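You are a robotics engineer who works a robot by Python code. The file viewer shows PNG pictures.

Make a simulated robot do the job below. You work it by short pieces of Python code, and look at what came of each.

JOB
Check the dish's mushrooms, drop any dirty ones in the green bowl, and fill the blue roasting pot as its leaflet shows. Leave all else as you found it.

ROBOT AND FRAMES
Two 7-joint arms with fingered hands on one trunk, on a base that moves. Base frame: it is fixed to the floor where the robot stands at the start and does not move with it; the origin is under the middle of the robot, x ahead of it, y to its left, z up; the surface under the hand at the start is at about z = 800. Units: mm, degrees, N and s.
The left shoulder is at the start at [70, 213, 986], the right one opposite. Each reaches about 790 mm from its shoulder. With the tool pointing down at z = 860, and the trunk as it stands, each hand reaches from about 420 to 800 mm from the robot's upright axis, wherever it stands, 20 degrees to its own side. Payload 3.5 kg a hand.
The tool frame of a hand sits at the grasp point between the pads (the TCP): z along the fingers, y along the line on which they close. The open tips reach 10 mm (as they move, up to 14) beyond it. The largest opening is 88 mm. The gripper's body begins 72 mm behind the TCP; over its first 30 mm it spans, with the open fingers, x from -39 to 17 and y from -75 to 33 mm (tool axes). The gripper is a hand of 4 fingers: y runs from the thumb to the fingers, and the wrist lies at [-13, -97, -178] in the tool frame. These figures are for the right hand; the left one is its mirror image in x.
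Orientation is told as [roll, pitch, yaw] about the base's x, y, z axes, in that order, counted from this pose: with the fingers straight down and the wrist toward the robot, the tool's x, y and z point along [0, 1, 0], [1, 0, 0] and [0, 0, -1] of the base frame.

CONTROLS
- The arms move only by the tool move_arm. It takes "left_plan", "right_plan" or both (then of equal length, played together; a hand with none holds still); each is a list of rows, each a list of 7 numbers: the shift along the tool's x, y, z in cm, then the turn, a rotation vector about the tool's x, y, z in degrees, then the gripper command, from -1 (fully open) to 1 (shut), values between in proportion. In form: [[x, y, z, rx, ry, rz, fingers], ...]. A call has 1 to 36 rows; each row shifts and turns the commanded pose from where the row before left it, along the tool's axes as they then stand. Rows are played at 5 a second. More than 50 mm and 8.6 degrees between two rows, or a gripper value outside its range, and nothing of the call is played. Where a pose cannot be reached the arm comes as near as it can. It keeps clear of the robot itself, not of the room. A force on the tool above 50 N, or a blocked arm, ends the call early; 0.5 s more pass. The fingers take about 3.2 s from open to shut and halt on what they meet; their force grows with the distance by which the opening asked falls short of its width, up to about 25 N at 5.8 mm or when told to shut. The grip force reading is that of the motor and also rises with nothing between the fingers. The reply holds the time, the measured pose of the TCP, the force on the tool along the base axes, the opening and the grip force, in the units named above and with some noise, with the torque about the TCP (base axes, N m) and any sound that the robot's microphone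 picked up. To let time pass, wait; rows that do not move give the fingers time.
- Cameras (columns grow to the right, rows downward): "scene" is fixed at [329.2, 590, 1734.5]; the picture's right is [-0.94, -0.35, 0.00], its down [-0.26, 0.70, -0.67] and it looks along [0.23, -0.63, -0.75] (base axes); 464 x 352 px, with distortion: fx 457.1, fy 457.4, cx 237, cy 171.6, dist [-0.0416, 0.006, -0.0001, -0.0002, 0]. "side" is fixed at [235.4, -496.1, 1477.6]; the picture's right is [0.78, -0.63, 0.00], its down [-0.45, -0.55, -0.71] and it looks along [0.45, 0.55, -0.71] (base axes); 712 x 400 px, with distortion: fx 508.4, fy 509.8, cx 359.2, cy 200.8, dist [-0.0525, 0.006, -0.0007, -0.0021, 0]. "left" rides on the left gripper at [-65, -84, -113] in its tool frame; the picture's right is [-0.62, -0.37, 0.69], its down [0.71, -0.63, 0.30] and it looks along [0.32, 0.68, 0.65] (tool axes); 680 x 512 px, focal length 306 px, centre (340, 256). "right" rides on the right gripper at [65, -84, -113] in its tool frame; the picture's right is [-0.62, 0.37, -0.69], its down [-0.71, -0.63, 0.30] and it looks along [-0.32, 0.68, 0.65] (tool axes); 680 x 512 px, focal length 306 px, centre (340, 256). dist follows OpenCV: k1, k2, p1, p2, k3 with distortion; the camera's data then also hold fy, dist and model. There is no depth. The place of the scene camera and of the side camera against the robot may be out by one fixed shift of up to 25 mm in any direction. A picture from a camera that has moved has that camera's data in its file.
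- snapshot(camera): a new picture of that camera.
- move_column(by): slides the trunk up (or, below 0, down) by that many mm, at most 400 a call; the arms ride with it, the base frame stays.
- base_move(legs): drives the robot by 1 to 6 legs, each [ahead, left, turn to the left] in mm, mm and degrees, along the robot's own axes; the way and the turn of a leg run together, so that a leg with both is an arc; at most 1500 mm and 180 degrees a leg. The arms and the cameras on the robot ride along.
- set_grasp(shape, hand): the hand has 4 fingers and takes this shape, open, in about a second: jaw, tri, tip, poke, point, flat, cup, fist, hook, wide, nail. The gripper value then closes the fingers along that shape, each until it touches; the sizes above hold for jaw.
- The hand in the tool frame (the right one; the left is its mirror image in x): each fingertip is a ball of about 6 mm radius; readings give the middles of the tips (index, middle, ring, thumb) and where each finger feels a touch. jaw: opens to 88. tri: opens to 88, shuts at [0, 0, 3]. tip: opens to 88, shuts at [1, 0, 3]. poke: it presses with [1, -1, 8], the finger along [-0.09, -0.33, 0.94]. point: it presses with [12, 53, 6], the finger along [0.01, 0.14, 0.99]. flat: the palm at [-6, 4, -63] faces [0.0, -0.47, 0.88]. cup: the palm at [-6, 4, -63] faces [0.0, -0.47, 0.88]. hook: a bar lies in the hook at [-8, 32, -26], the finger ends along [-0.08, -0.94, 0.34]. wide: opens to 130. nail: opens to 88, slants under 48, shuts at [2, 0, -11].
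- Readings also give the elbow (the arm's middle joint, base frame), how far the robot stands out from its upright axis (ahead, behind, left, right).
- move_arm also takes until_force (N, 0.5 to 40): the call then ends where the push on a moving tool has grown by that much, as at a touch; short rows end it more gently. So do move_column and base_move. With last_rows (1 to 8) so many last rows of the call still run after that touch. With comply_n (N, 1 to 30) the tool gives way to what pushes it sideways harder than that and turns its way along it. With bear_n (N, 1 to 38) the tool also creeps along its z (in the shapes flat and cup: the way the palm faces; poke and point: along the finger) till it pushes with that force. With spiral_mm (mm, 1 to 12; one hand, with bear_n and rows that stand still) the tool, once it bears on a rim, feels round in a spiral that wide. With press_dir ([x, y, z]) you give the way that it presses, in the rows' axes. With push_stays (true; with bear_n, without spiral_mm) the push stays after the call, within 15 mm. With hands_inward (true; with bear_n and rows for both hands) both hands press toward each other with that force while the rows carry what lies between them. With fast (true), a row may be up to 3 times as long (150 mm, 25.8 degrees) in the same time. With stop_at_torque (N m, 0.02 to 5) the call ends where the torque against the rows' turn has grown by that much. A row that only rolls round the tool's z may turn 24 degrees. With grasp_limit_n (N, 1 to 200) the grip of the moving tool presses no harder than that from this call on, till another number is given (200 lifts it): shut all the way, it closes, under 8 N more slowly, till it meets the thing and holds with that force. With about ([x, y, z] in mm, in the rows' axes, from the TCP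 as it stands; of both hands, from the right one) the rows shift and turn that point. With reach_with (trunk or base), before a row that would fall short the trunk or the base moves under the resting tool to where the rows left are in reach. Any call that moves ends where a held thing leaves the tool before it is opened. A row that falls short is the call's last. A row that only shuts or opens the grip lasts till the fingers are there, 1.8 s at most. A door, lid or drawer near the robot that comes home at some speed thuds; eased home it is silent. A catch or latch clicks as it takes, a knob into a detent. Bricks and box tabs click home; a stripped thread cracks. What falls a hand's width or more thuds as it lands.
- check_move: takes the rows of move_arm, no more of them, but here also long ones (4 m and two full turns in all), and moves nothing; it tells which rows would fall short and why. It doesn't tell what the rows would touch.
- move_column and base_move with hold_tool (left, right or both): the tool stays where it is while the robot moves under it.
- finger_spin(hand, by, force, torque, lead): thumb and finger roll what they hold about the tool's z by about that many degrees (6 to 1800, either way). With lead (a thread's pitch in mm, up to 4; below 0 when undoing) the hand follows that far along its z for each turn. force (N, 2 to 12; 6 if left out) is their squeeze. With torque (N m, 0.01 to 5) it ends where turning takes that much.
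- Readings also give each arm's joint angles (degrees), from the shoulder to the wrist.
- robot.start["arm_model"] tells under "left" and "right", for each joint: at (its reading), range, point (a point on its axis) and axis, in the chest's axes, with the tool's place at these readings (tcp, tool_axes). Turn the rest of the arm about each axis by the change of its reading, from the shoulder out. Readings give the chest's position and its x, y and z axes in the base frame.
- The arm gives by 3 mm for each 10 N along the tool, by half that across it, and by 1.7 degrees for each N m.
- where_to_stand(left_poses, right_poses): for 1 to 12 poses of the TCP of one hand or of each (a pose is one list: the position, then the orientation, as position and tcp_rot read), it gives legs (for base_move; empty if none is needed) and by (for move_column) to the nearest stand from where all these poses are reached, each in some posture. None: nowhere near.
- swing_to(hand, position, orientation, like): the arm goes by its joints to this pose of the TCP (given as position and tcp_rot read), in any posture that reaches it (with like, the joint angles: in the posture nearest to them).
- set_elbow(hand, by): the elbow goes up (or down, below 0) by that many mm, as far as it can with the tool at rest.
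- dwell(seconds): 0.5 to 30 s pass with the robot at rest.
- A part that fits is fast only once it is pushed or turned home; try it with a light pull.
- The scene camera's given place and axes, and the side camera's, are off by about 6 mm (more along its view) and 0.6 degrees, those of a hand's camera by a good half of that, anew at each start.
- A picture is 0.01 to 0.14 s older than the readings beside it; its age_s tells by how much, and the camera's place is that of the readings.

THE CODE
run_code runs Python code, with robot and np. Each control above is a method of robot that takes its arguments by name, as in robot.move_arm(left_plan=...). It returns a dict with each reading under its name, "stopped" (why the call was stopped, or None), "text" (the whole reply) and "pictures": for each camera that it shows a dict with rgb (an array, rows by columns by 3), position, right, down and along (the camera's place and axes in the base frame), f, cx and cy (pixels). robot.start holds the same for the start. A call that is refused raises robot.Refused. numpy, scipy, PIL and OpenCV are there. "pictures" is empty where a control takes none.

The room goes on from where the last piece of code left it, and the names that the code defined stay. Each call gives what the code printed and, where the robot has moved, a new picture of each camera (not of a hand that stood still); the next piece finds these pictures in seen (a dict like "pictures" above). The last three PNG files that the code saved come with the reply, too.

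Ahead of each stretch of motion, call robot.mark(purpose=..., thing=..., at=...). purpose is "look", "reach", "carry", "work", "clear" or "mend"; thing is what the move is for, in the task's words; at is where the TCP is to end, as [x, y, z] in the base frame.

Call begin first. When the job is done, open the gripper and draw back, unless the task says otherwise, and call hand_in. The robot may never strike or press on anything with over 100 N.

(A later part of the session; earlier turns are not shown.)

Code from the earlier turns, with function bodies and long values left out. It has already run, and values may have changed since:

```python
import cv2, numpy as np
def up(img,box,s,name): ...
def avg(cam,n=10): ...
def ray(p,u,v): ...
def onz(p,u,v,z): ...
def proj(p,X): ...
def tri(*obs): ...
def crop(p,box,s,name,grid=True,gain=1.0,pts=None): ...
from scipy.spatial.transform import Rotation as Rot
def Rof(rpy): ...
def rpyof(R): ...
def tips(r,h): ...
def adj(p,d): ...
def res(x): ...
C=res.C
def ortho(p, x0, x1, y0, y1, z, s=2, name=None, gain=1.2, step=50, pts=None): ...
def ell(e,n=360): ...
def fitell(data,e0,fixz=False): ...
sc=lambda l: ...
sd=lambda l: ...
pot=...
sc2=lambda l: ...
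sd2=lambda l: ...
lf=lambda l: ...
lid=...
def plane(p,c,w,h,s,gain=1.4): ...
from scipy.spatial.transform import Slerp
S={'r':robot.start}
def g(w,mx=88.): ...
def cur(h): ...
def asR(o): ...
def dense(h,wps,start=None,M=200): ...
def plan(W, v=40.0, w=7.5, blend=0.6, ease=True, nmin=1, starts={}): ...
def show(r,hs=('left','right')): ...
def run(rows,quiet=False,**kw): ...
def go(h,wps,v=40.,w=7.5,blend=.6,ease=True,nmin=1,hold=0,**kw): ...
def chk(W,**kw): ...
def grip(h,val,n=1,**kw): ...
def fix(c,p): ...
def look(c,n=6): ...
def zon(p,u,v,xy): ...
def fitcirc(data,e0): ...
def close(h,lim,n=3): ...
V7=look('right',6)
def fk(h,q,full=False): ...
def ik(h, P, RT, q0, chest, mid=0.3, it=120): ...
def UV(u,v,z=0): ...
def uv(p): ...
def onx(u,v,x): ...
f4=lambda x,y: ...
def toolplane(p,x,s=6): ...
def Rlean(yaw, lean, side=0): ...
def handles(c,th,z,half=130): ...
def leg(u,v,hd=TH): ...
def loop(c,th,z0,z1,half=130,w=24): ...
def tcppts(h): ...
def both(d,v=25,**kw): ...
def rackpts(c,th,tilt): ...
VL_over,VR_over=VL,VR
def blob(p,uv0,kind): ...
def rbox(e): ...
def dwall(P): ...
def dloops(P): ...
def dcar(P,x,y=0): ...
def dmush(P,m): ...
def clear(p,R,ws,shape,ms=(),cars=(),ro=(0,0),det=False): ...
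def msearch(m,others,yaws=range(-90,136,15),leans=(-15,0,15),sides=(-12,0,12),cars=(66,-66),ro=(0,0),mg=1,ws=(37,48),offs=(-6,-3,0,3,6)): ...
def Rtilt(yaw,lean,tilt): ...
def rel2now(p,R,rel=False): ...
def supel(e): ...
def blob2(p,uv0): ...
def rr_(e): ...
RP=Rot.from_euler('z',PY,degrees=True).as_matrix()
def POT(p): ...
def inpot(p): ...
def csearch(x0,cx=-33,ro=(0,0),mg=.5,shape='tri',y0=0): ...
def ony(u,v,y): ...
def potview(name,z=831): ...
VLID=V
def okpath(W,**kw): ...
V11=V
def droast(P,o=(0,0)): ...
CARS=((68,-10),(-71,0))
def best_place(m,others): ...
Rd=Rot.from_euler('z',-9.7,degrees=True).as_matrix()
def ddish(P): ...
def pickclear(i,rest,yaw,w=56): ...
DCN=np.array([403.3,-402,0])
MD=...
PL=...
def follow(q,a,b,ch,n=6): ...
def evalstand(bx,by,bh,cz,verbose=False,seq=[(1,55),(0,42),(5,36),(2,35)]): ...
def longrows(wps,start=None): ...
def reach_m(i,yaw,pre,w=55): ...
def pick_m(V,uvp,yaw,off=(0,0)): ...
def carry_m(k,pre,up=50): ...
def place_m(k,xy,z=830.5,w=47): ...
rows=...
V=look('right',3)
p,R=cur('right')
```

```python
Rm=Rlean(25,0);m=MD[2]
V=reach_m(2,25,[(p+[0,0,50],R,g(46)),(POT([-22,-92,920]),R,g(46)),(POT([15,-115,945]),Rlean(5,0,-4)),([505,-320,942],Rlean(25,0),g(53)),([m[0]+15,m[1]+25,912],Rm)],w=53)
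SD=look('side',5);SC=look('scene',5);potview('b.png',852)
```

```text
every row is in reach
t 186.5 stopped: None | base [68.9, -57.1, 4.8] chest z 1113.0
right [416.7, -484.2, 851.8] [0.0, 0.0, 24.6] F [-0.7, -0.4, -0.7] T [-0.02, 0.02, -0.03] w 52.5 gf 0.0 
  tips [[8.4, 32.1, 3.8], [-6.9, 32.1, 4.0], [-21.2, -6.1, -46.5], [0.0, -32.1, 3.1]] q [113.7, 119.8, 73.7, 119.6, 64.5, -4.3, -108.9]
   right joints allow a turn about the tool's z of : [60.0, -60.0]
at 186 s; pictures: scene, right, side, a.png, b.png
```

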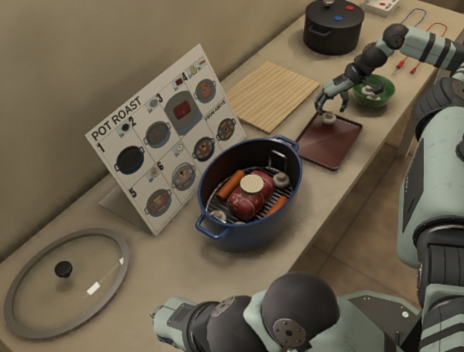

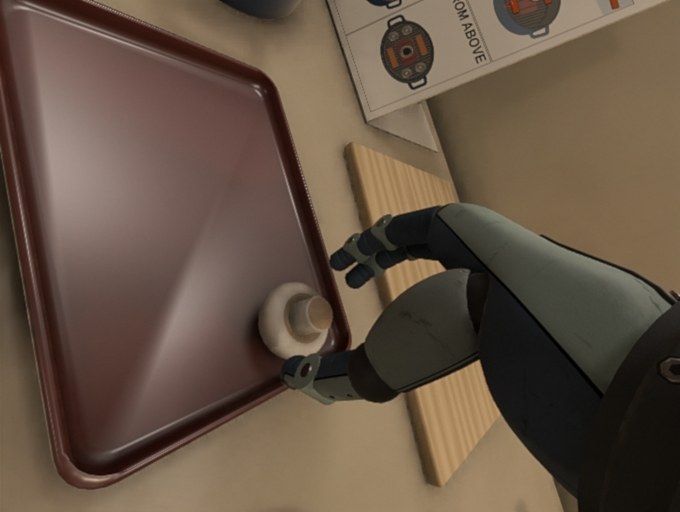

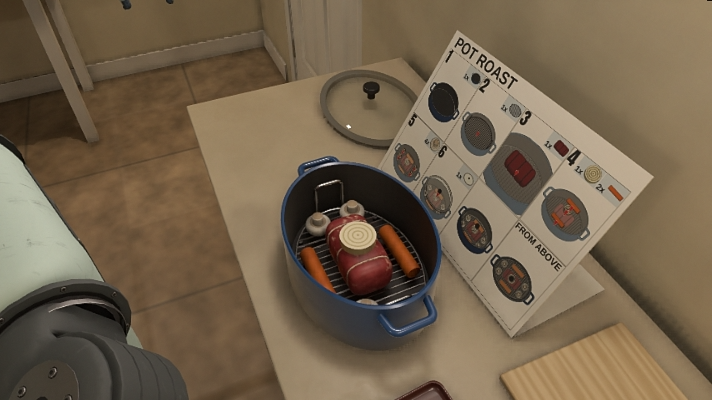

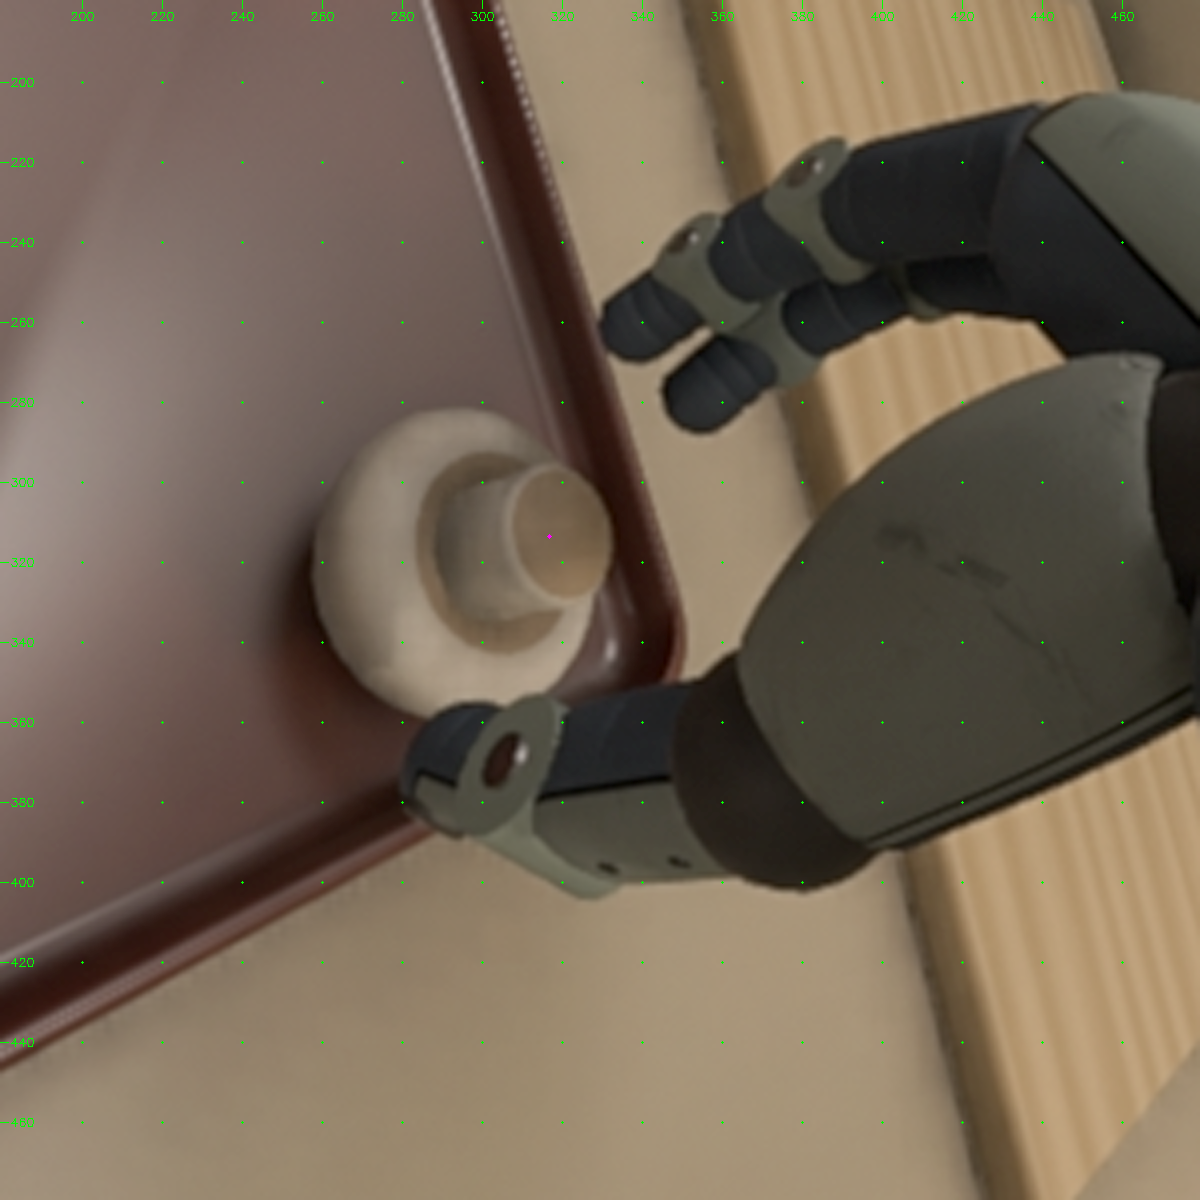

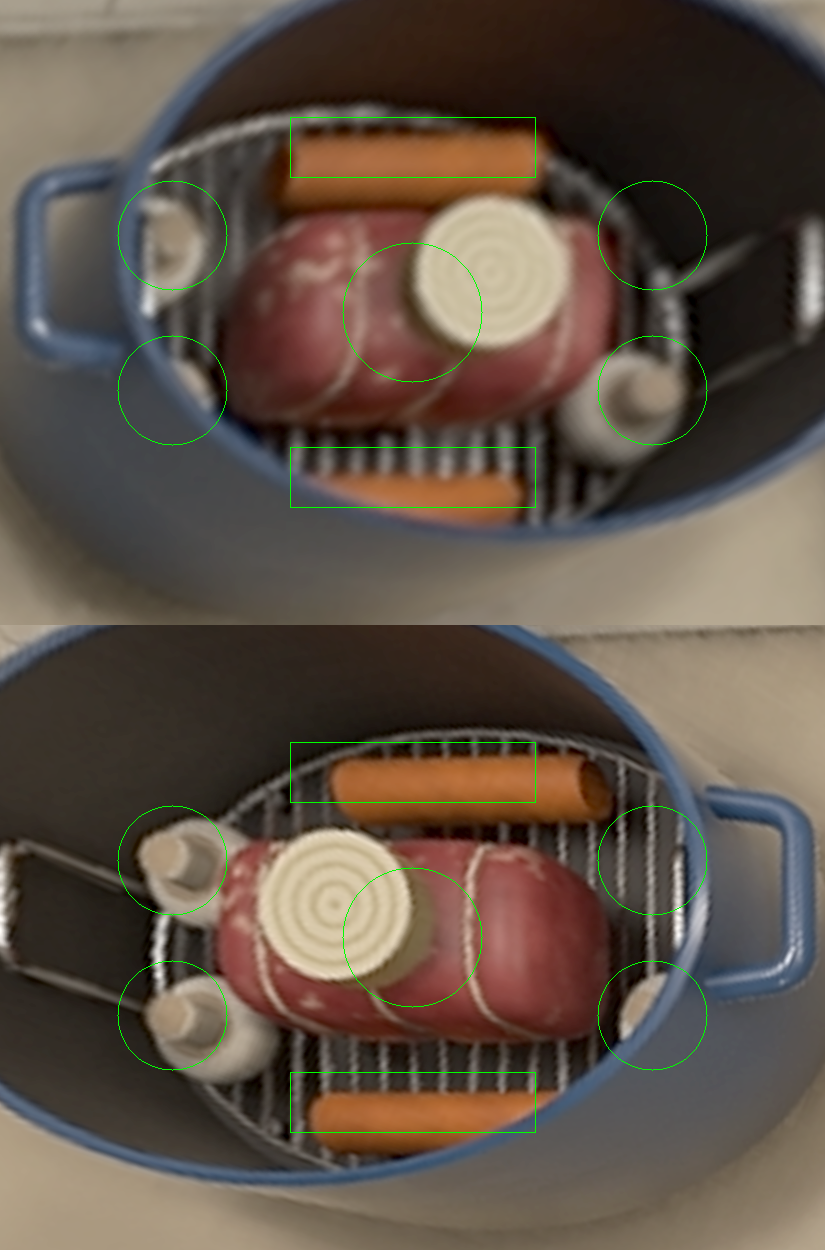

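```python
PL['FR']=(POT([31.5,-95,834]),RP@Rlean(23,0,-9))
print([clear(np.array([31.5,-95,833+dz]),Rlean(23,0,-9),(34,47),'tri',[(-31,-96)],CARS,det=True) for dz in(0,20,40)])
if pick_m(V,(319.5,312.3),25):
    V=carry_m('FR',[([450,-450,922],Rlean(26,0)),([515,-320,948],Rlean(22,0)),(POT([33,-115,948]),Rlean(12,0,-7))])
```

```text
[{'wall': 3.1, 'roast': 16.1, 'loops': 13.0, 'rack': 3.1, 'm0': 5.6, 'c0': 8.0, 'c1': 73.7}, {'wall': 5.6, 'roast': 19.4, 'loops': 13.4, 'rack': 23.1, 'm0': 13.6, 'c0': 14.2, 'c1': 79.3}, {'wall': 5.6, 'roast': 19.8, 'loops': 12.9, 'rack': 43.1, 'm0': 24.8, 'c0': 26.7, 'c1': 85.9}]
m [ 420.  -484.6  839.5]
[420.2, -484.3, 819.8] [-0.5, -0.2, 0.4] None
t 190.7 stopped: None | base [68.9, -57.1, 4.8] chest z 1113.0
right [420.1, -484.3, 819.7] [0.0, 0.0, 25.1] F [0.0, 0.6, -0.5] T [-0.03, 0.04, -0.02] w 34.6 gf 7.9 
  tips [[8.2, 22.6, 3.0], [-7.3, 22.0, 2.9], [-20.6, -5.7, -52.9], [-0.3, -26.3, 1.3]] q [113.6, 119.2, 66.1, 116.9, 58.0, -2.6, -112.8]
   left_mean force : [-0.24, 0.02, 0.04]
   right_mean force : [-0.07, 0.06, 0.17]
   right_touch : [[6.5, 19.1, 0.9], [-6.1, 18.0, 1.9], None, [1.2, -22.1, 2.4]]
   right joints allow a turn about the tool's z of : [60.0, -60.0]
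every row is in reach
t 194.8 stopped: None | base [68.9, -57.1, 4.8] chest z 1112.7
right [540.2, -197.7, 884.5] [-8.7, -0.1, 8.8] F [-0.7, -0.6, 0.4] T [0.0, 0.0, 0.03] w 34.5 gf 8.2 
  tips [[8.2, 22.6, 3.0], [-7.3, 22.0, 2.9], [-21.7, -3.4, -55.1], [-0.3, -26.3, 1.3]] q [121.5, 34.5, 55.1, 130.3, 67.1, 28.0, -5.9]
   right_touch : [[6.3, 19.3, 2.2], [-5.7, 17.9, 2.6], None, [0.1, -22.2, 1.6]]
   right joints allow a turn about the tool's z of : [220.0, -190.0]
[ 31.6 -95.2 884.5]
at 195 s; pictures: scene, right, side, a.png
```

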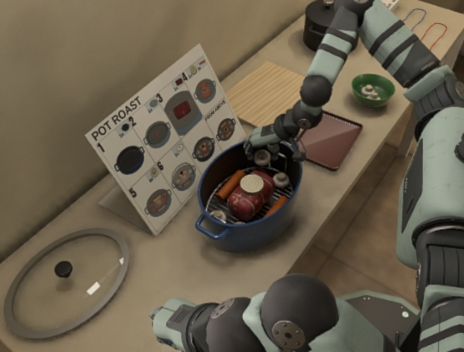

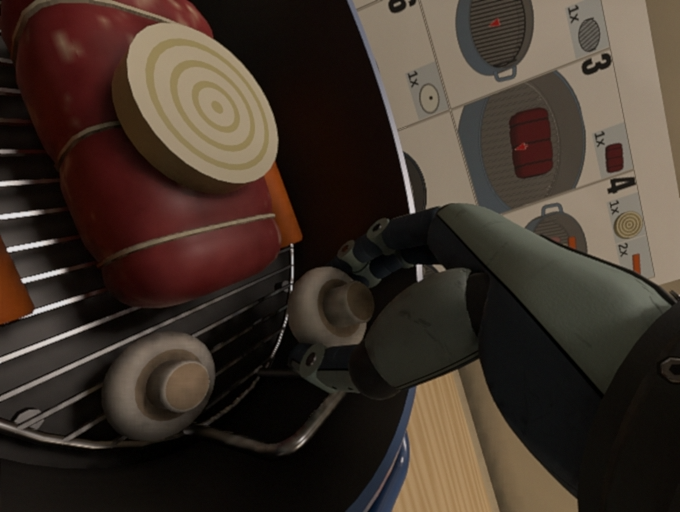

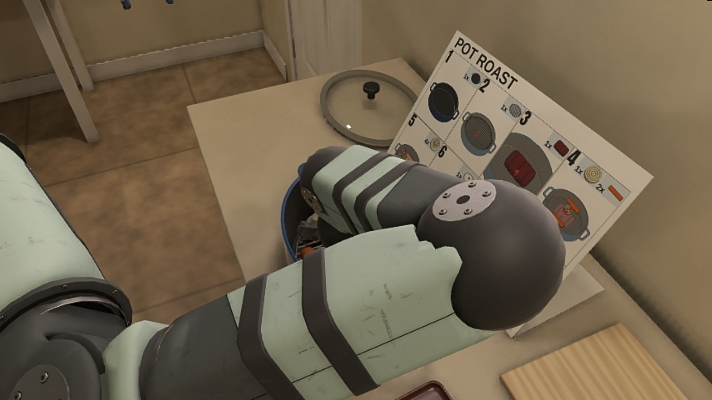

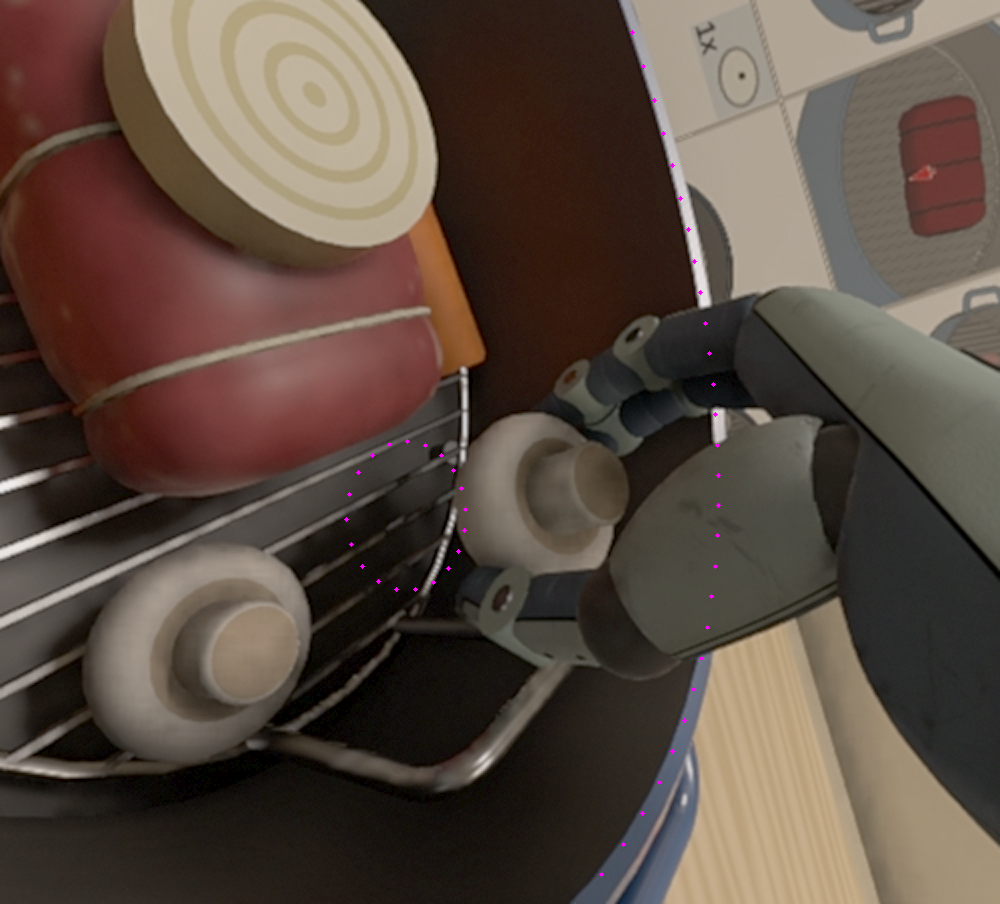

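```python
place_m('FR',(32,-94.5),833.5,46)
VL=look('left',8)
crop(VL,(310,90,470,260),6,'c.png',gain=1.3,pts=ell(lid,48))
```

```text
{'wall': 3.1, 'roast': 16.4, 'loops': 13.6, 'rack': 3.6, 'm0': 7.6, 'c0': 7.8, 'c1': 73.9}
t 197.3 stopped: None | base [68.9, -57.1, 4.8] chest z 1112.8
right [539.8, -197.4, 833.7] [-9.4, -0.1, 8.3] F [0.2, 0.0, -0.1] T [0.0, 0.0, 0.0] w 33.8 gf 7.8 
  tips [[7.9, 23.0, 2.7], [-6.9, 21.4, 3.1], [-21.7, -3.4, -55.1], [1.1, -25.4, 2.5]] q [113.9, 31.3, 51.0, 127.1, 63.4, 36.2, -5.6]
   right_touch : [[6.8, 19.1, 2.1], [-6.4, 17.4, 2.1], None, [2.2, -21.0, 1.4]]
   right joints allow a turn about the tool's z of : [220.0, -190.0]
[ 31.1 -95.  833.7]
t 198.8 stopped: None | base [68.9, -57.1, 4.8] chest z 1112.7
right [539.0, -196.1, 834.5] [-9.4, -0.1, 8.3] F [-0.1, 0.2, 0.5] T [0.02, 0.03, 0.0] w 45.1 gf 0.0 
  tips [[8.4, 27.4, 2.9], [-6.9, 28.7, 4.3], [-20.8, -5.8, -49.3], [0.0, -30.0, 1.8]] q [113.9, 31.2, 51.0, 127.0, 63.4, 36.1, -5.5]
   left_mean force : [0.08, 0.3, -0.23]
   right_mean force : [-0.15, -0.11, -0.18]
   right joints allow a turn about the tool's z of : [220.0, -190.0]
at 199 s; pictures: scene, right, side, a.png, b.png, c.png
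```

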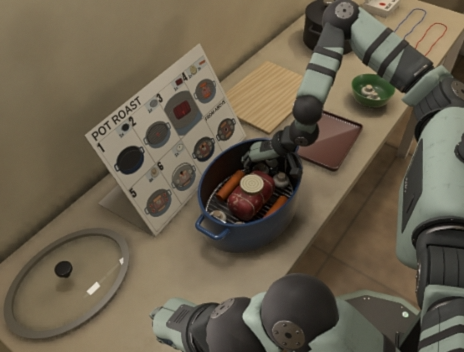

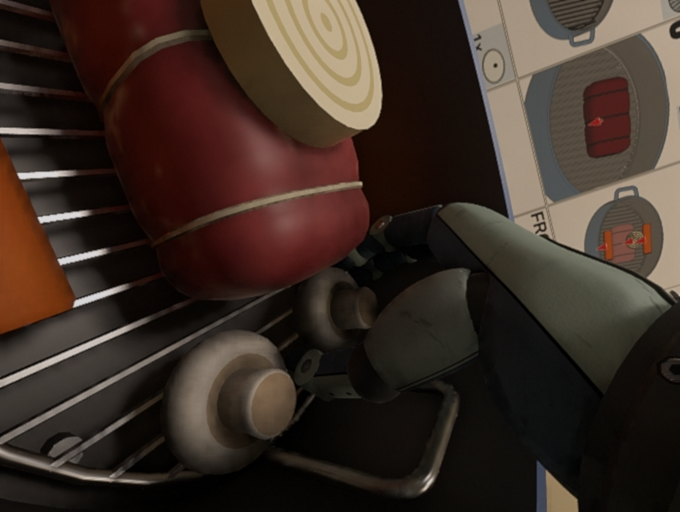

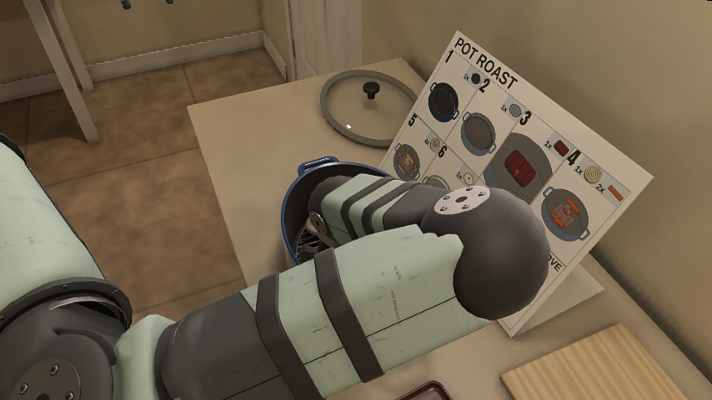

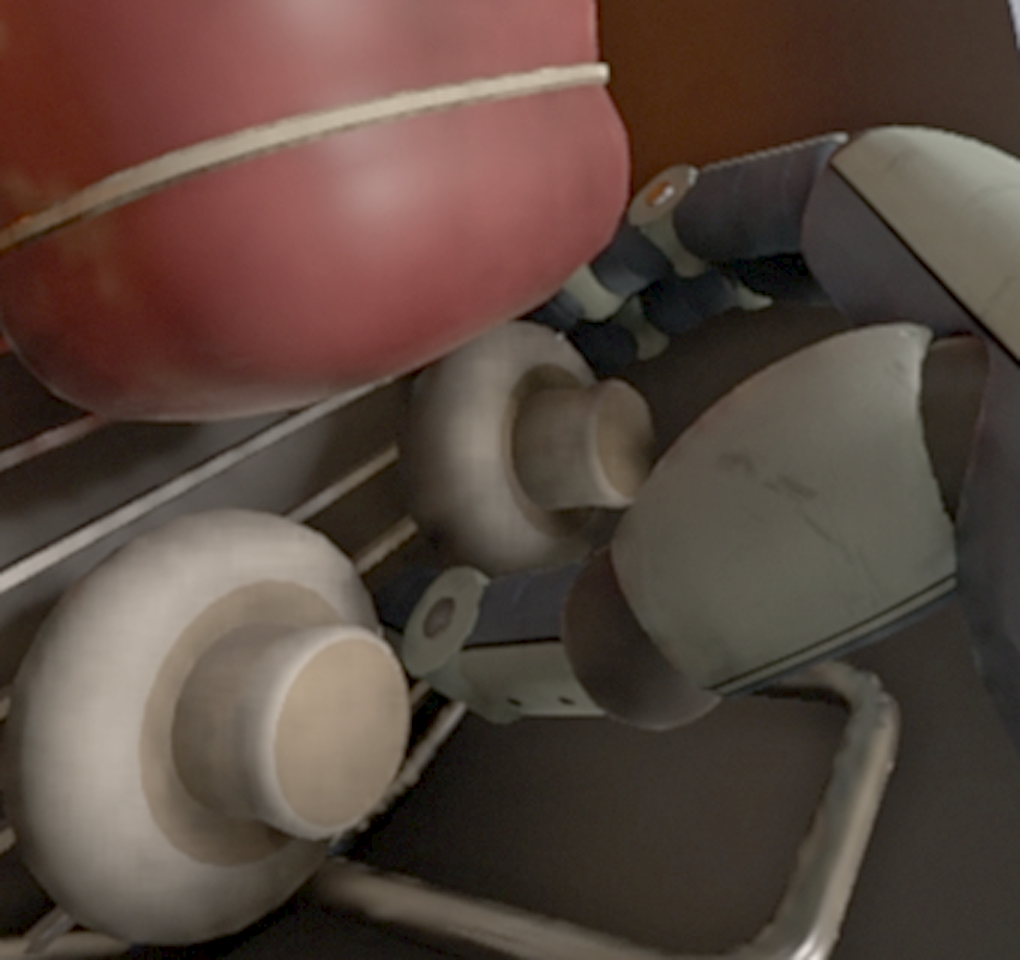

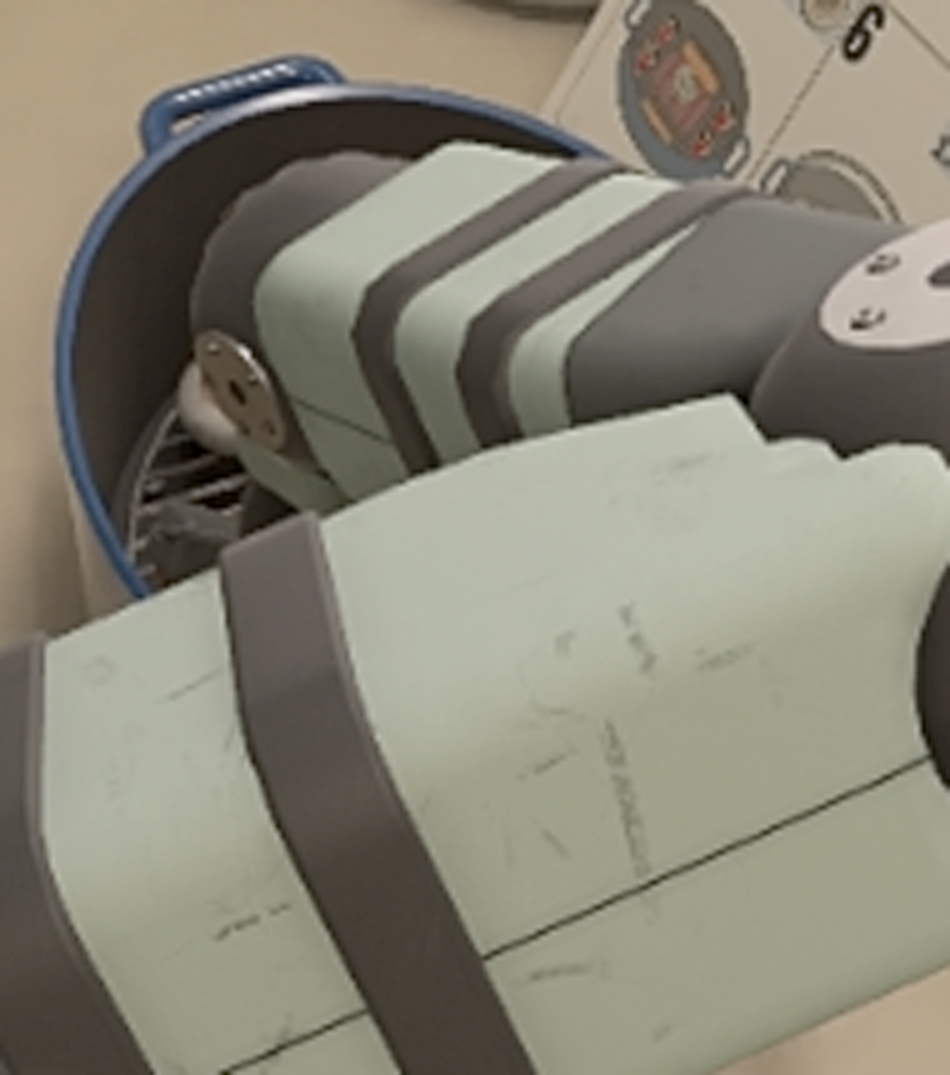

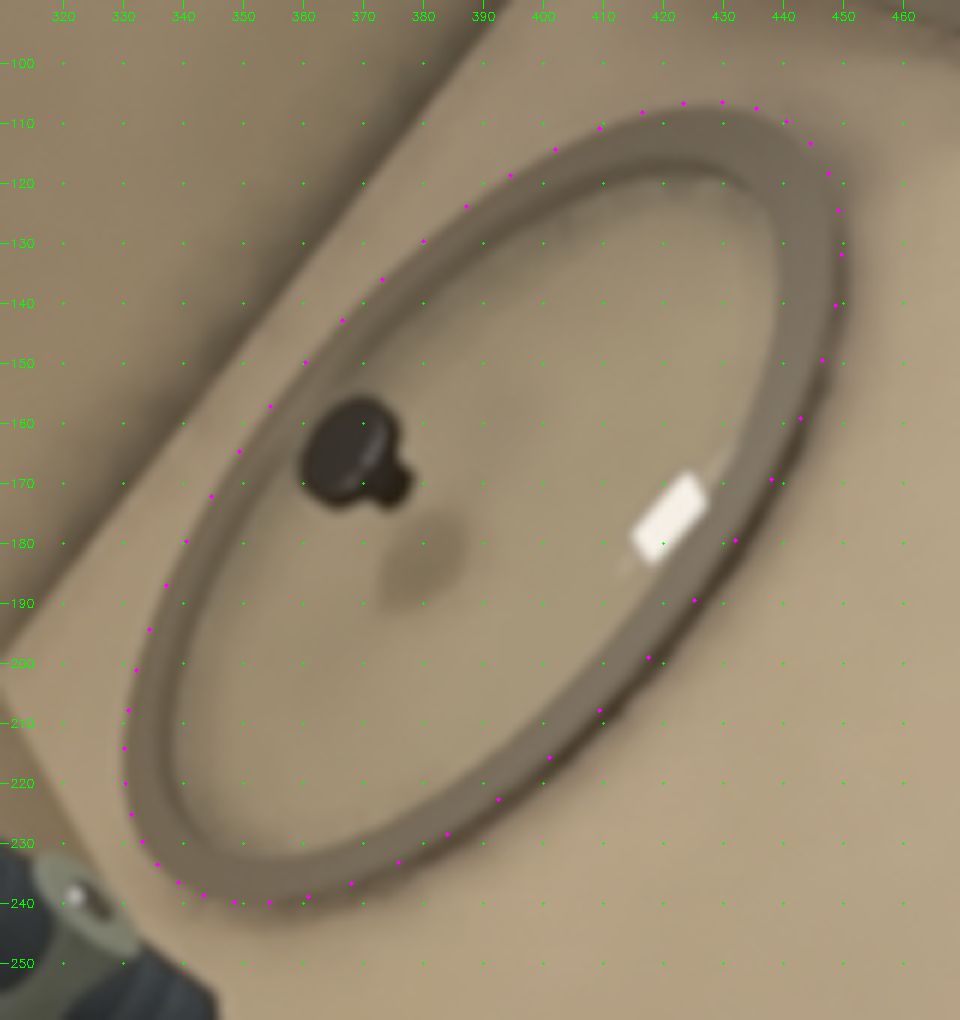

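```python
print('knob',tri((VL,366.7,164.3),(C['side'],370.7,86.7),(C['scene'],63,268.3),(VR_over,652,111),(VLID,179,31)))
print('head dia',np.linalg.norm(onz(C['side'],362.7,87.5,853)-onz(C['side'],378.7,87.5,853)),'stem',np.linalg.norm(onz(C['side'],367,96,835)-onz(C['side'],374.3,96,835)))
def followh(h,q,a,b,ch,n=5):
    worst=0;Q=[]
    for t in np.linspace(0,1,n+1)[1:]:
        q,e,el=ik(h,a[0]+(b[0]-a[0])*t,Slerp([0,1],Rot.from_matrix([a[1],b[1]]))(t).as_matrix(),q,ch,mid=0,it=15);worst=max(worst,e);Q.append(q)
    return q,worst,np.array(Q)
x,y,hd=S['r']['robot x, y, heading'];out=[]
for bx,by,bh in[(69,-57,-30),(90,-20,-22),(100,0,-15),(90,-20,-30),(110,20,-20),(120,50,-15),(130,50,-8)]:
  for yw in(-18,-35,0):
    ch=np.array([bx,by,1112,bh]);q=S['r']['left_joint angles'];p_,R_=fk('left',q);Rb=Rot.from_euler('z',bh,degrees=True).as_matrix();a=(Rb@p_+ch[:3],Rb@R_)
    E=0;QA=[]
    for b in[([840,244,900],yw),([846,244,846],yw),([780,265,890],yw),([640,260,985],yw),([534,-98,990],yw+3),([534,-98,950],yw+3)]:
        b=(np.array(b[0],float),Rlean(b[1],0));q,e,Q=followh('left',q,a,b,ch);a=b;E=max(E,e);QA.append(Q)
    QA=np.vstack(QA);print(bx,by,bh,uv([bx,by]),yw,E,QA.min(0),QA.max(0))
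```

```text
knob (array([846.9, 245.1, 856.6]), [1.1, 1.0, 0.8, 2.3, 3.1])
head dia 35.45321970003149 stem 16.289411273669003
69 -57 -30 [ 81.6 -36.8] -18 56.3 [ 62.  40.  33.  43.  24. -28. -98.] [167. 107. 147. 143.  84.  14.  19.]
69 -57 -30 [ 81.6 -36.8] -35 3.7 [  90.   53.   33.   21.   15.  -52. -117.] [166. 105. 109. 138.  84.  17.  -8.]
69 -57 -30 [ 81.6 -36.8] 0 85.1 [ 58.  27.  31.  52.  30. -14. -83.] [167. 107. 147. 144.  84.  22.  42.]
90 -20 -22 [92.1  4.5] -18 0.8 [105.  22.  37.  52.  26. -20. -83.] [163.  95.  79. 136.  84.  13.  21.]
90 -20 -22 [92.1  4.5] -35 0.1 [ 98.  29.  38.  39.  22. -38. -96.] [162.  95.  67. 134.  84.  15.  -2.]
90 -20 -22 [92.1  4.5] 0 17.2 [108.   6.  32.  58.  32. -16. -79.] [170.  88.  59. 136.  84.  16.  43.]
100 0 -15 [96.5 26.4] -18 0 [101.   6.  42.  50.  26. -20. -80.] [160.  80.  66. 131.  72.   8.  20.]
100 0 -15 [96.5 26.4] -35 0 [ 96.  15.  42.  36.  22. -37. -86.] [159.  82.  65. 130.  71.  12.  -2.]
100 0 -15 [96.5 26.4] 0 0 [103.  -2.  42.  55.  33. -16. -76.] [160.  74.  67. 130.  75.  11.  38.]
90 -20 -30 [92.1  4.5] -18 41.7 [ 62.  29.  32.  60.  28. -16. -90.] [167. 108. 147. 144.  84.  13.  28.]
90 -20 -30 [92.1  4.5] -35 0.5 [ 104.   42.   33.   49.   24.  -34. -108.] [166. 107. 109. 141.  84.  16.   2.]
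90 -20 -30 [92.1  4.5] 0 70.0 [ 57.  18.  31.  66.  34. -14. -81.] [167. 107. 147. 144.  84.  24.  47.]
110 20 -20 [100.8  48.3] -18 0 [108.   6.  39.  63.  28. -18. -80.] [162.  89.  64. 136.  82.   7.  27.]
110 20 -20 [100.8  48.3] -35 0 [104.  15.  39.  54.  24. -27. -86.] [161.  91.  63. 135.  79.  11.   5.]
110 20 -20 [100.8  48.3] 0 0 [110.  -2.  39.  67.  35. -16. -76.] [162.  81.  65. 136.  84.  15.  43.]
120 50 -15 [102.6  79.9] -18 0 [105.  -4.  43.  63.  28. -18. -78.] [160.  75.  69. 132.  71.   8.  24.]
120 50 -15 [102.6  79.9] -35 0 [102.   3.  41.  55.  23. -25. -82.] [160.  78.  66. 131.  71.   8.   5.]
120 50 -15 [102.6  79.9] 0 0 [107. -12.  43.  66.  36. -16. -74.] [160.  69.  69. 131.  76.  14.  39.]
130 50 -8 [112.2  82.5] -18 0 [102. -10.  45.  57.  29. -19. -76.] [158.  68.  73. 128.  69.   7.  20.]
130 50 -8 [112.2  82.5] -35 0 [ 99.  -3.  45.  48.  24. -28. -79.] [158.  68.  71. 127.  69.   8.   1.]
130 50 -8 [112.2  82.5] 0 0 [103. -18.  45.  59.  36. -17. -72.] [159.  68.  72. 127.  75.  11.  35.]
at 199 s; pictures: none, as the robot has not moved
```

```python
B2=np.array([105.,20,0]);H2=-15.
pr,Rr_=rel2now([435,-410,955],Rlean(25,0));pl,Rl_=rel2now([842,246,905],Rlean(-18,0))
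pR,RR=cur('right');pL,RL=cur('left')
Rm_=lambda t:Slerp([0,1],Rot.from_matrix([RL,Rl_]))(t).as_matrix()
W={'right':[(pR+[0,0,55],RR,g(46)),(pR+[0,0,115],RR,g(46)),(pr,Rr_,-1)],'left':[(pL+(pl-pL)*.2,Rm_(.2),g(56)),(pL+(pl-pL)*.42,Rm_(.42)),(pl,Rl_)]}
ok,t=okpath(W,v=32,blend=.5);print(t)
if ok:
    robot.mark(purpose='reach',thing='lid',at=[846,245,846])
    r=run(plan(W,v=32,blend=.5),quiet=True)
    if not r['stopped']:
        r=robot.base_move(legs=[leg(*uv(B2),H2)]);S['r']=r
    show(r)
VL=look('left',5);SD=look('side',6);SC=look('scene',6);potview('b.png',852)
crop(VL,(150,0,600,450),3,'a.png',gain=1.3,pts=np.r_[ell(lid,48),[[846.5,244.5,857]]])
```

```text
every row is in reach
t 204.2 stopped: None | base [104.7, 20.6, -14.2] chest z 1112.6
left [839.4, 255.2, 906.5] [0.1, 0.2, -17.3] F [0.2, 0.3, -0.5] T [0.01, 0.01, 0.0] w 56.2 gf 0.0 
  tips [[-8.5, 34.2, 2.7], [7.0, 33.8, 3.3], [20.5, -5.9, -47.0], [0.3, -35.1, 3.0]] q [113.7, 44.7, 43.2, 60.9, 33.6, -16.3, -63.8]
right [440.1, -405.8, 953.9] [0.2, 0.0, 25.2] F [-0.1, -0.2, 0.0] T [-0.01, 0.0, 0.01] w 86.3 gf 0.2 
  tips [[8.2, 49.8, 2.3], [-7.1, 50.4, 4.7], [-20.1, -5.8, -47.4], [0.8, -49.6, 0.4]] q [139.9, 84.2, 54.3, 116.3, 62.9, -14.2, -91.8]
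at 204 s; pictures: scene, right, left, side, b.png, a.png
```

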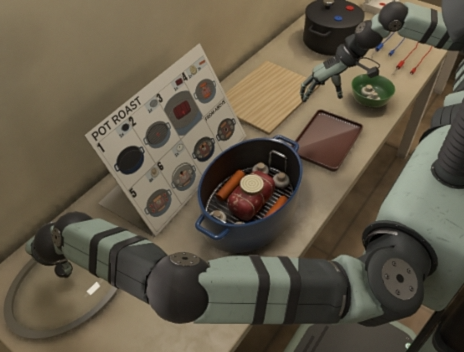

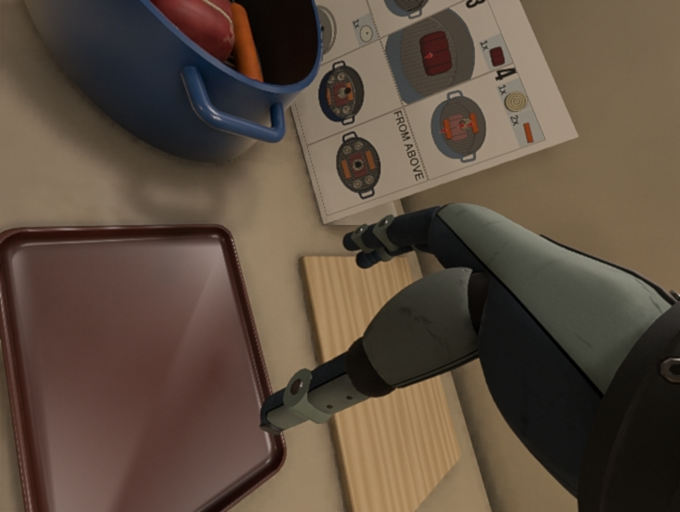

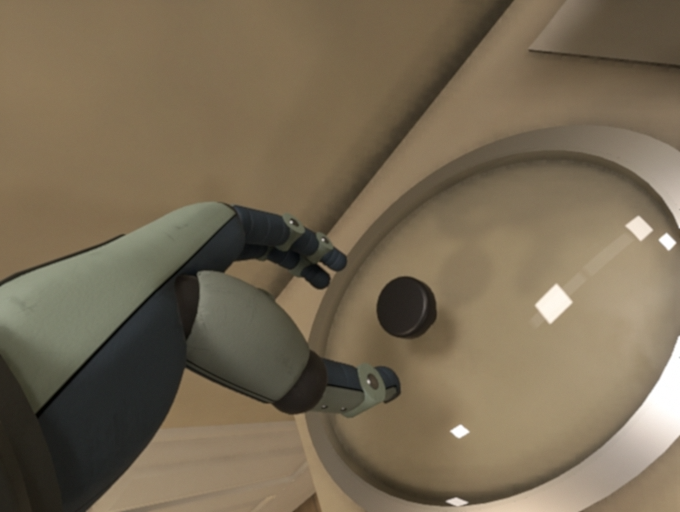

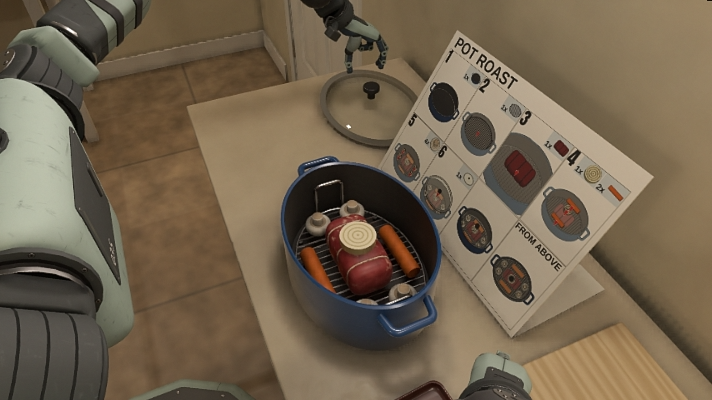

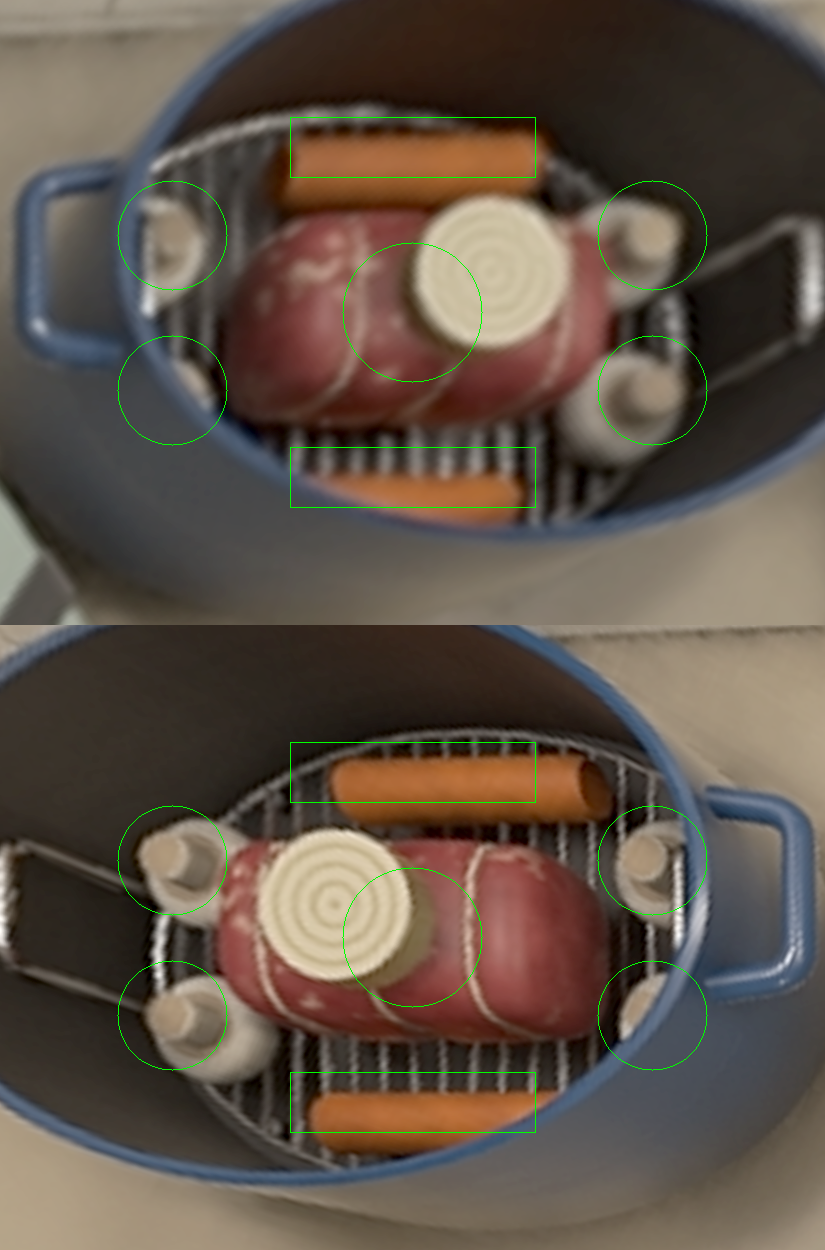

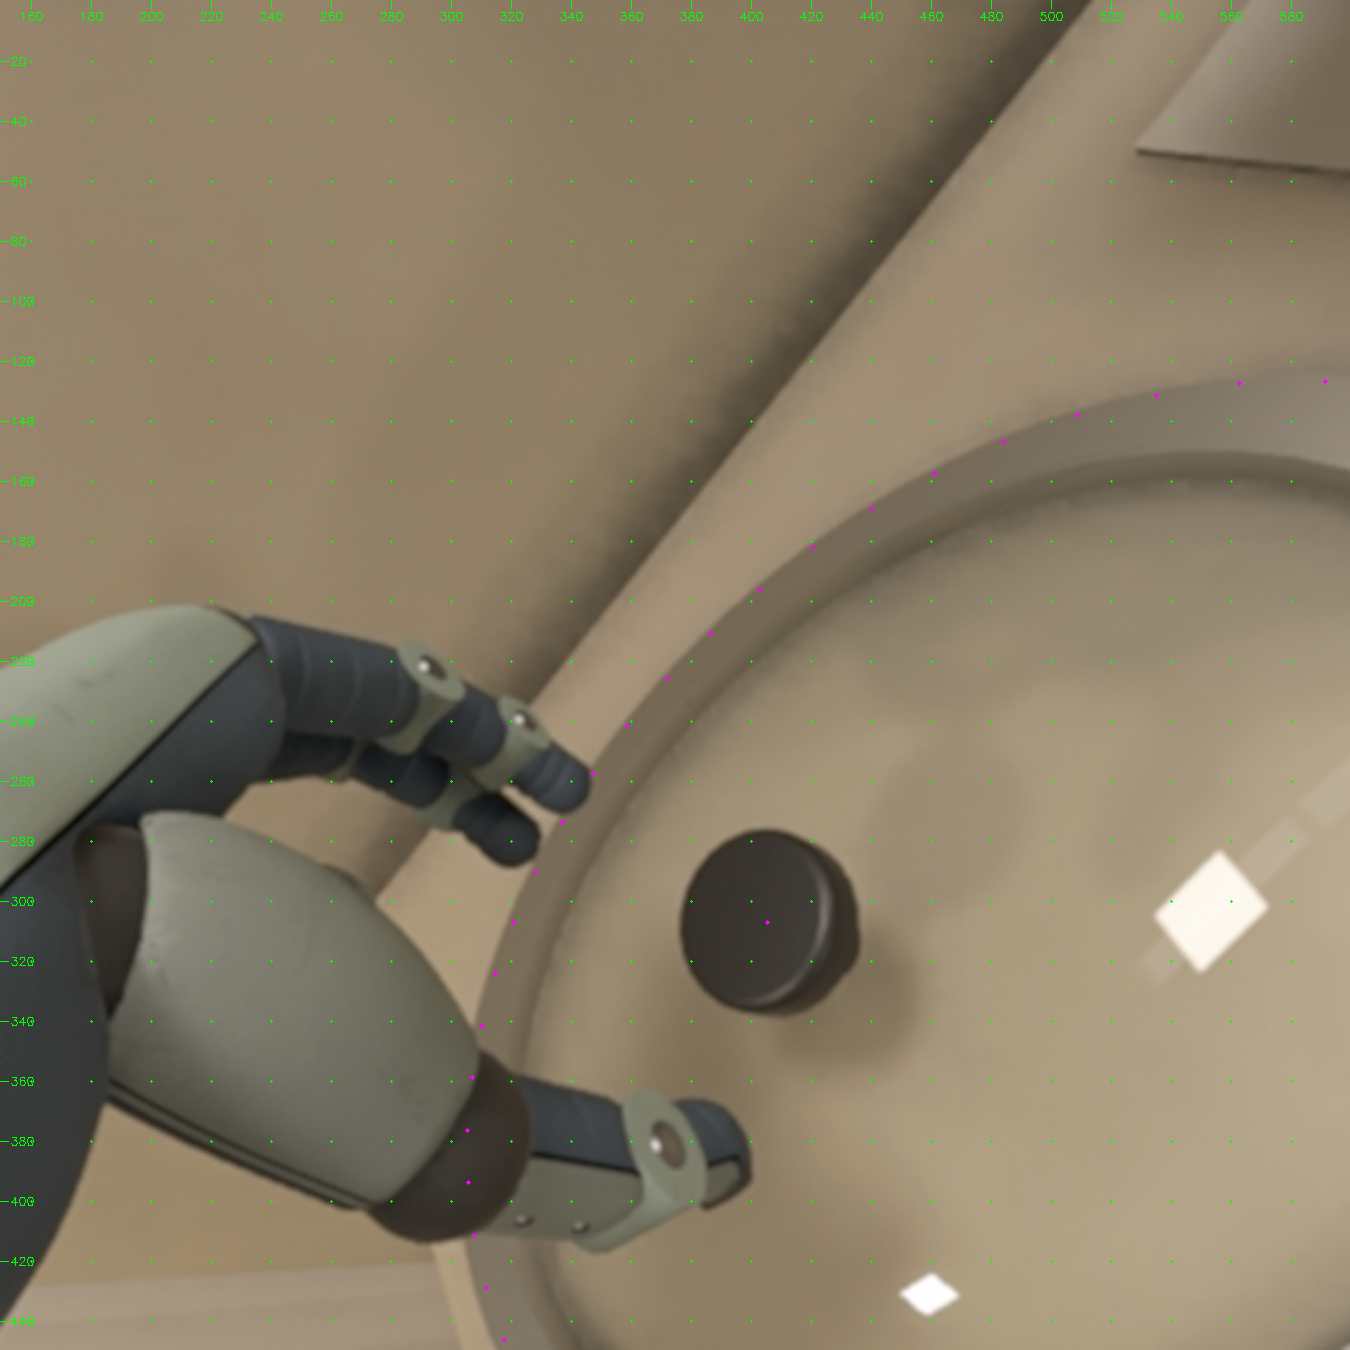

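```python
print(cur('left'), lid, pot)
VL=look('left',4); SC=look('scene',6); SD=look('side',6)
crop(VL,(280,90,680,512),2,'vl.png')
```

```text
(array([839.4, 255.2, 906.5]), array([[ 0.29738024,  0.95475498, -0.00281372],
       [ 0.95475753, -0.29737306,  0.0027044 ],
       [ 0.00174532, -0.00349065, -0.99999238]])) [849.6 244.4 807.7 154.6 114.2 -18.1] [535.  -97.8 911.6 147.6 107.8 -14.5]
at 204 s; pictures: vl.png
```

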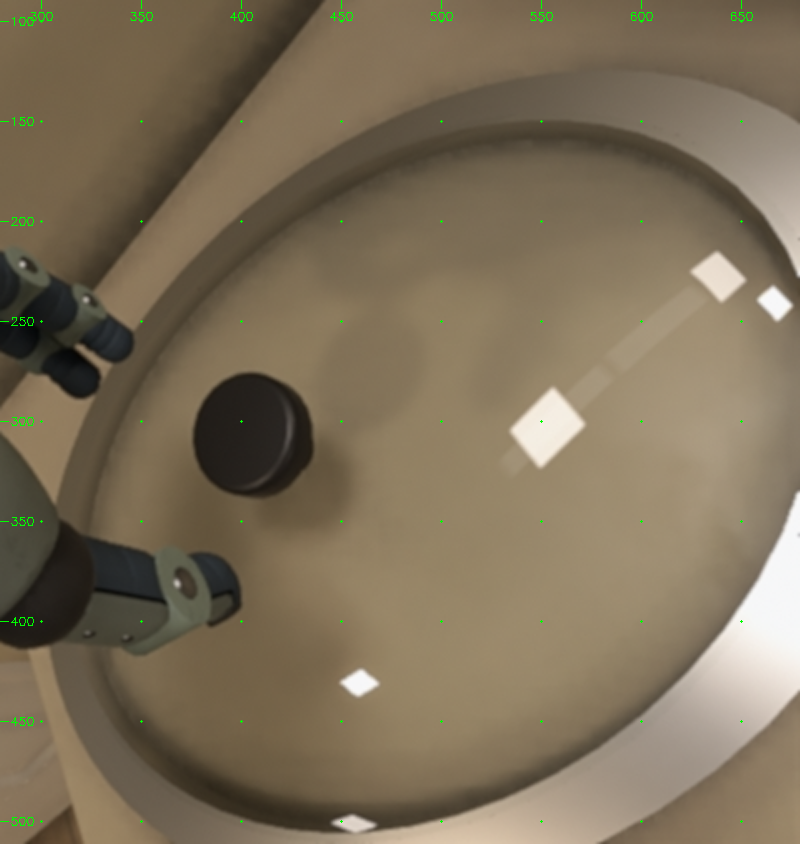

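```python
c2=lambda L:[(280+x/2-.25,90+y/2-.25) for x,y in L]
outer=c2([(620,70),(500,88),(400,125),(300,181),(200,262),(75,450),(55,510),(50,660),(90,770),(160,838),(800,120),(600,843),(700,790),(800,718)])
inner=c2([(540,121),(440,140),(340,185),(250,245),(170,330),(110,440),(90,520),(100,690),(150,770),(250,822),(350,832),(500,795),(620,722),(720,625),(800,492),(800,275),(750,195),(650,137)])
for z in (806,808,810,812):
    e=lid.copy();e[2]=z
    print(z,fitell([(VL,outer)],e,True))
for z in (812,816):
    e=lid.copy();e[2]=z
    print(z,fitell([(VL,inner)],e,True))
print(onz(VL,401.5,305,857))
print(S['r']['text'])
crop(VL,(280,90,680,512),2,'vl.png',pts=ell(lid,90))
crop(SC,(0,0,464,352),2,'sc.png',grid=False)
crop(SD,(0,0,712,400),2,'sd.png',grid=False)
```

```text
806 (array([849.5, 247.7, 806. , 160.1, 113.6, -18.8]), array([ 1.1,  0.4, -0.6, -0.7,  0.4,  0. ,  0.4, -0.9,  1. , -0.4, -1. ,
       -0.8, -0.1,  1.1,  0. ]))
808 (array([848.5, 247.4, 808. , 158.6, 112.5, -18.8]), array([ 1.1,  0.4, -0.6, -0.7,  0.4,  0. ,  0.4, -0.9,  1. , -0.4, -1. ,
       -0.8, -0.1,  1.1,  0. ]))
810 (array([847.5, 247.1, 810. , 157.1, 111.4, -18.8]), array([ 1.1,  0.4, -0.6, -0.7,  0.4,  0. ,  0.4, -0.9,  1. , -0.4, -1. ,
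       -0.8, -0.1,  1.1,  0. ]))
812 (array([846.4, 246.8, 812. , 155.5, 110.3, -18.8]), array([ 1.1,  0.4, -0.6, -0.7,  0.4,  0. ,  0.4, -0.9,  1. , -0.4, -1. ,
       -0.8, -0.1,  1.1,  0. ]))
812 (array([845.2, 244. , 812. , 134.1,  95.5, -14.8]), array([-0. , -0.5, -1. ,  1. ,  1.8,  0.3, -2.4,  0.2,  1.7, -0.1, -0.6,
       -0.8, -0.8, -0.1,  1.1,  0.4,  0.4, -0.5,  0. ]))
816 (array([843.1, 243.4, 816. , 131.4,  93.6, -14.8]), array([-0. , -0.5, -1. ,  1. ,  1.8,  0.3, -2.3,  0.2,  1.6, -0.1, -0.6,
       -0.8, -0.8, -0.1,  1. ,  0.4,  0.4, -0.5,  0. ]))
[849.4718766  244.83245722 857.        ]
clock: 204.2
left_position: [839.4, 255.2, 906.5]
left_tcp_rot: [0.1, 0.2, -17.3]
left_ft_force: [0.2, 0.3, -0.5]
left_torque: [0.01, 0.01, 0.0]
left_width: 56.2
left_grasp_force: 0.0
left_shape: tri
left_fingertips: [[-8.5, 34.2, 2.7], [7.0, 33.8, 3.3], [20.5, -5.9, -47.0], [0.3, -35.1, 3.0]]
left_joint angles: [113.7, 44.7, 43.2, 60.9, 33.6, -16.3, -63.8]
left_elbow: [484.9, 341.6, 1182.1]
right_position: [440.1, -405.8, 953.9]
right_tcp_rot: [0.2, 0.0, 25.2]
right_ft_force: [-0.1, -0.2, 0.0]
right_torque: [-0.01, 0.0, 0.01]
right_width: 86.3
right_grasp_force: 0.2
right_shape: tri
right_fingertips: [[8.2, 49.8, 2.3], [-7.1, 50.4, 4.7], [-20.1, -5.8, -47.4], [0.8, -49.6, 0.4]]
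right_joint angles: [139.9, 84.2, 54.3, 116.3, 62.9, -14.2, -91.8]
right_elbow: [93.8, -497.9, 1143.6]
trunk travel left (down, up): [-676.0, 164.0]
robot x, y, heading: [104.7, 20.6, -14.2]
stands out: [710.0, 265.0, 482.0, 570.0]
chest position: [110.0, 18.8, 1112.6]
chest axes: [[0.968, -0.2508, -0.0033], [0.2508, 0.968, -0.0001], [0.0032, -0.0008, 1.0]]
at 204 s; pictures: vl.png, sc.png, sd.png
```

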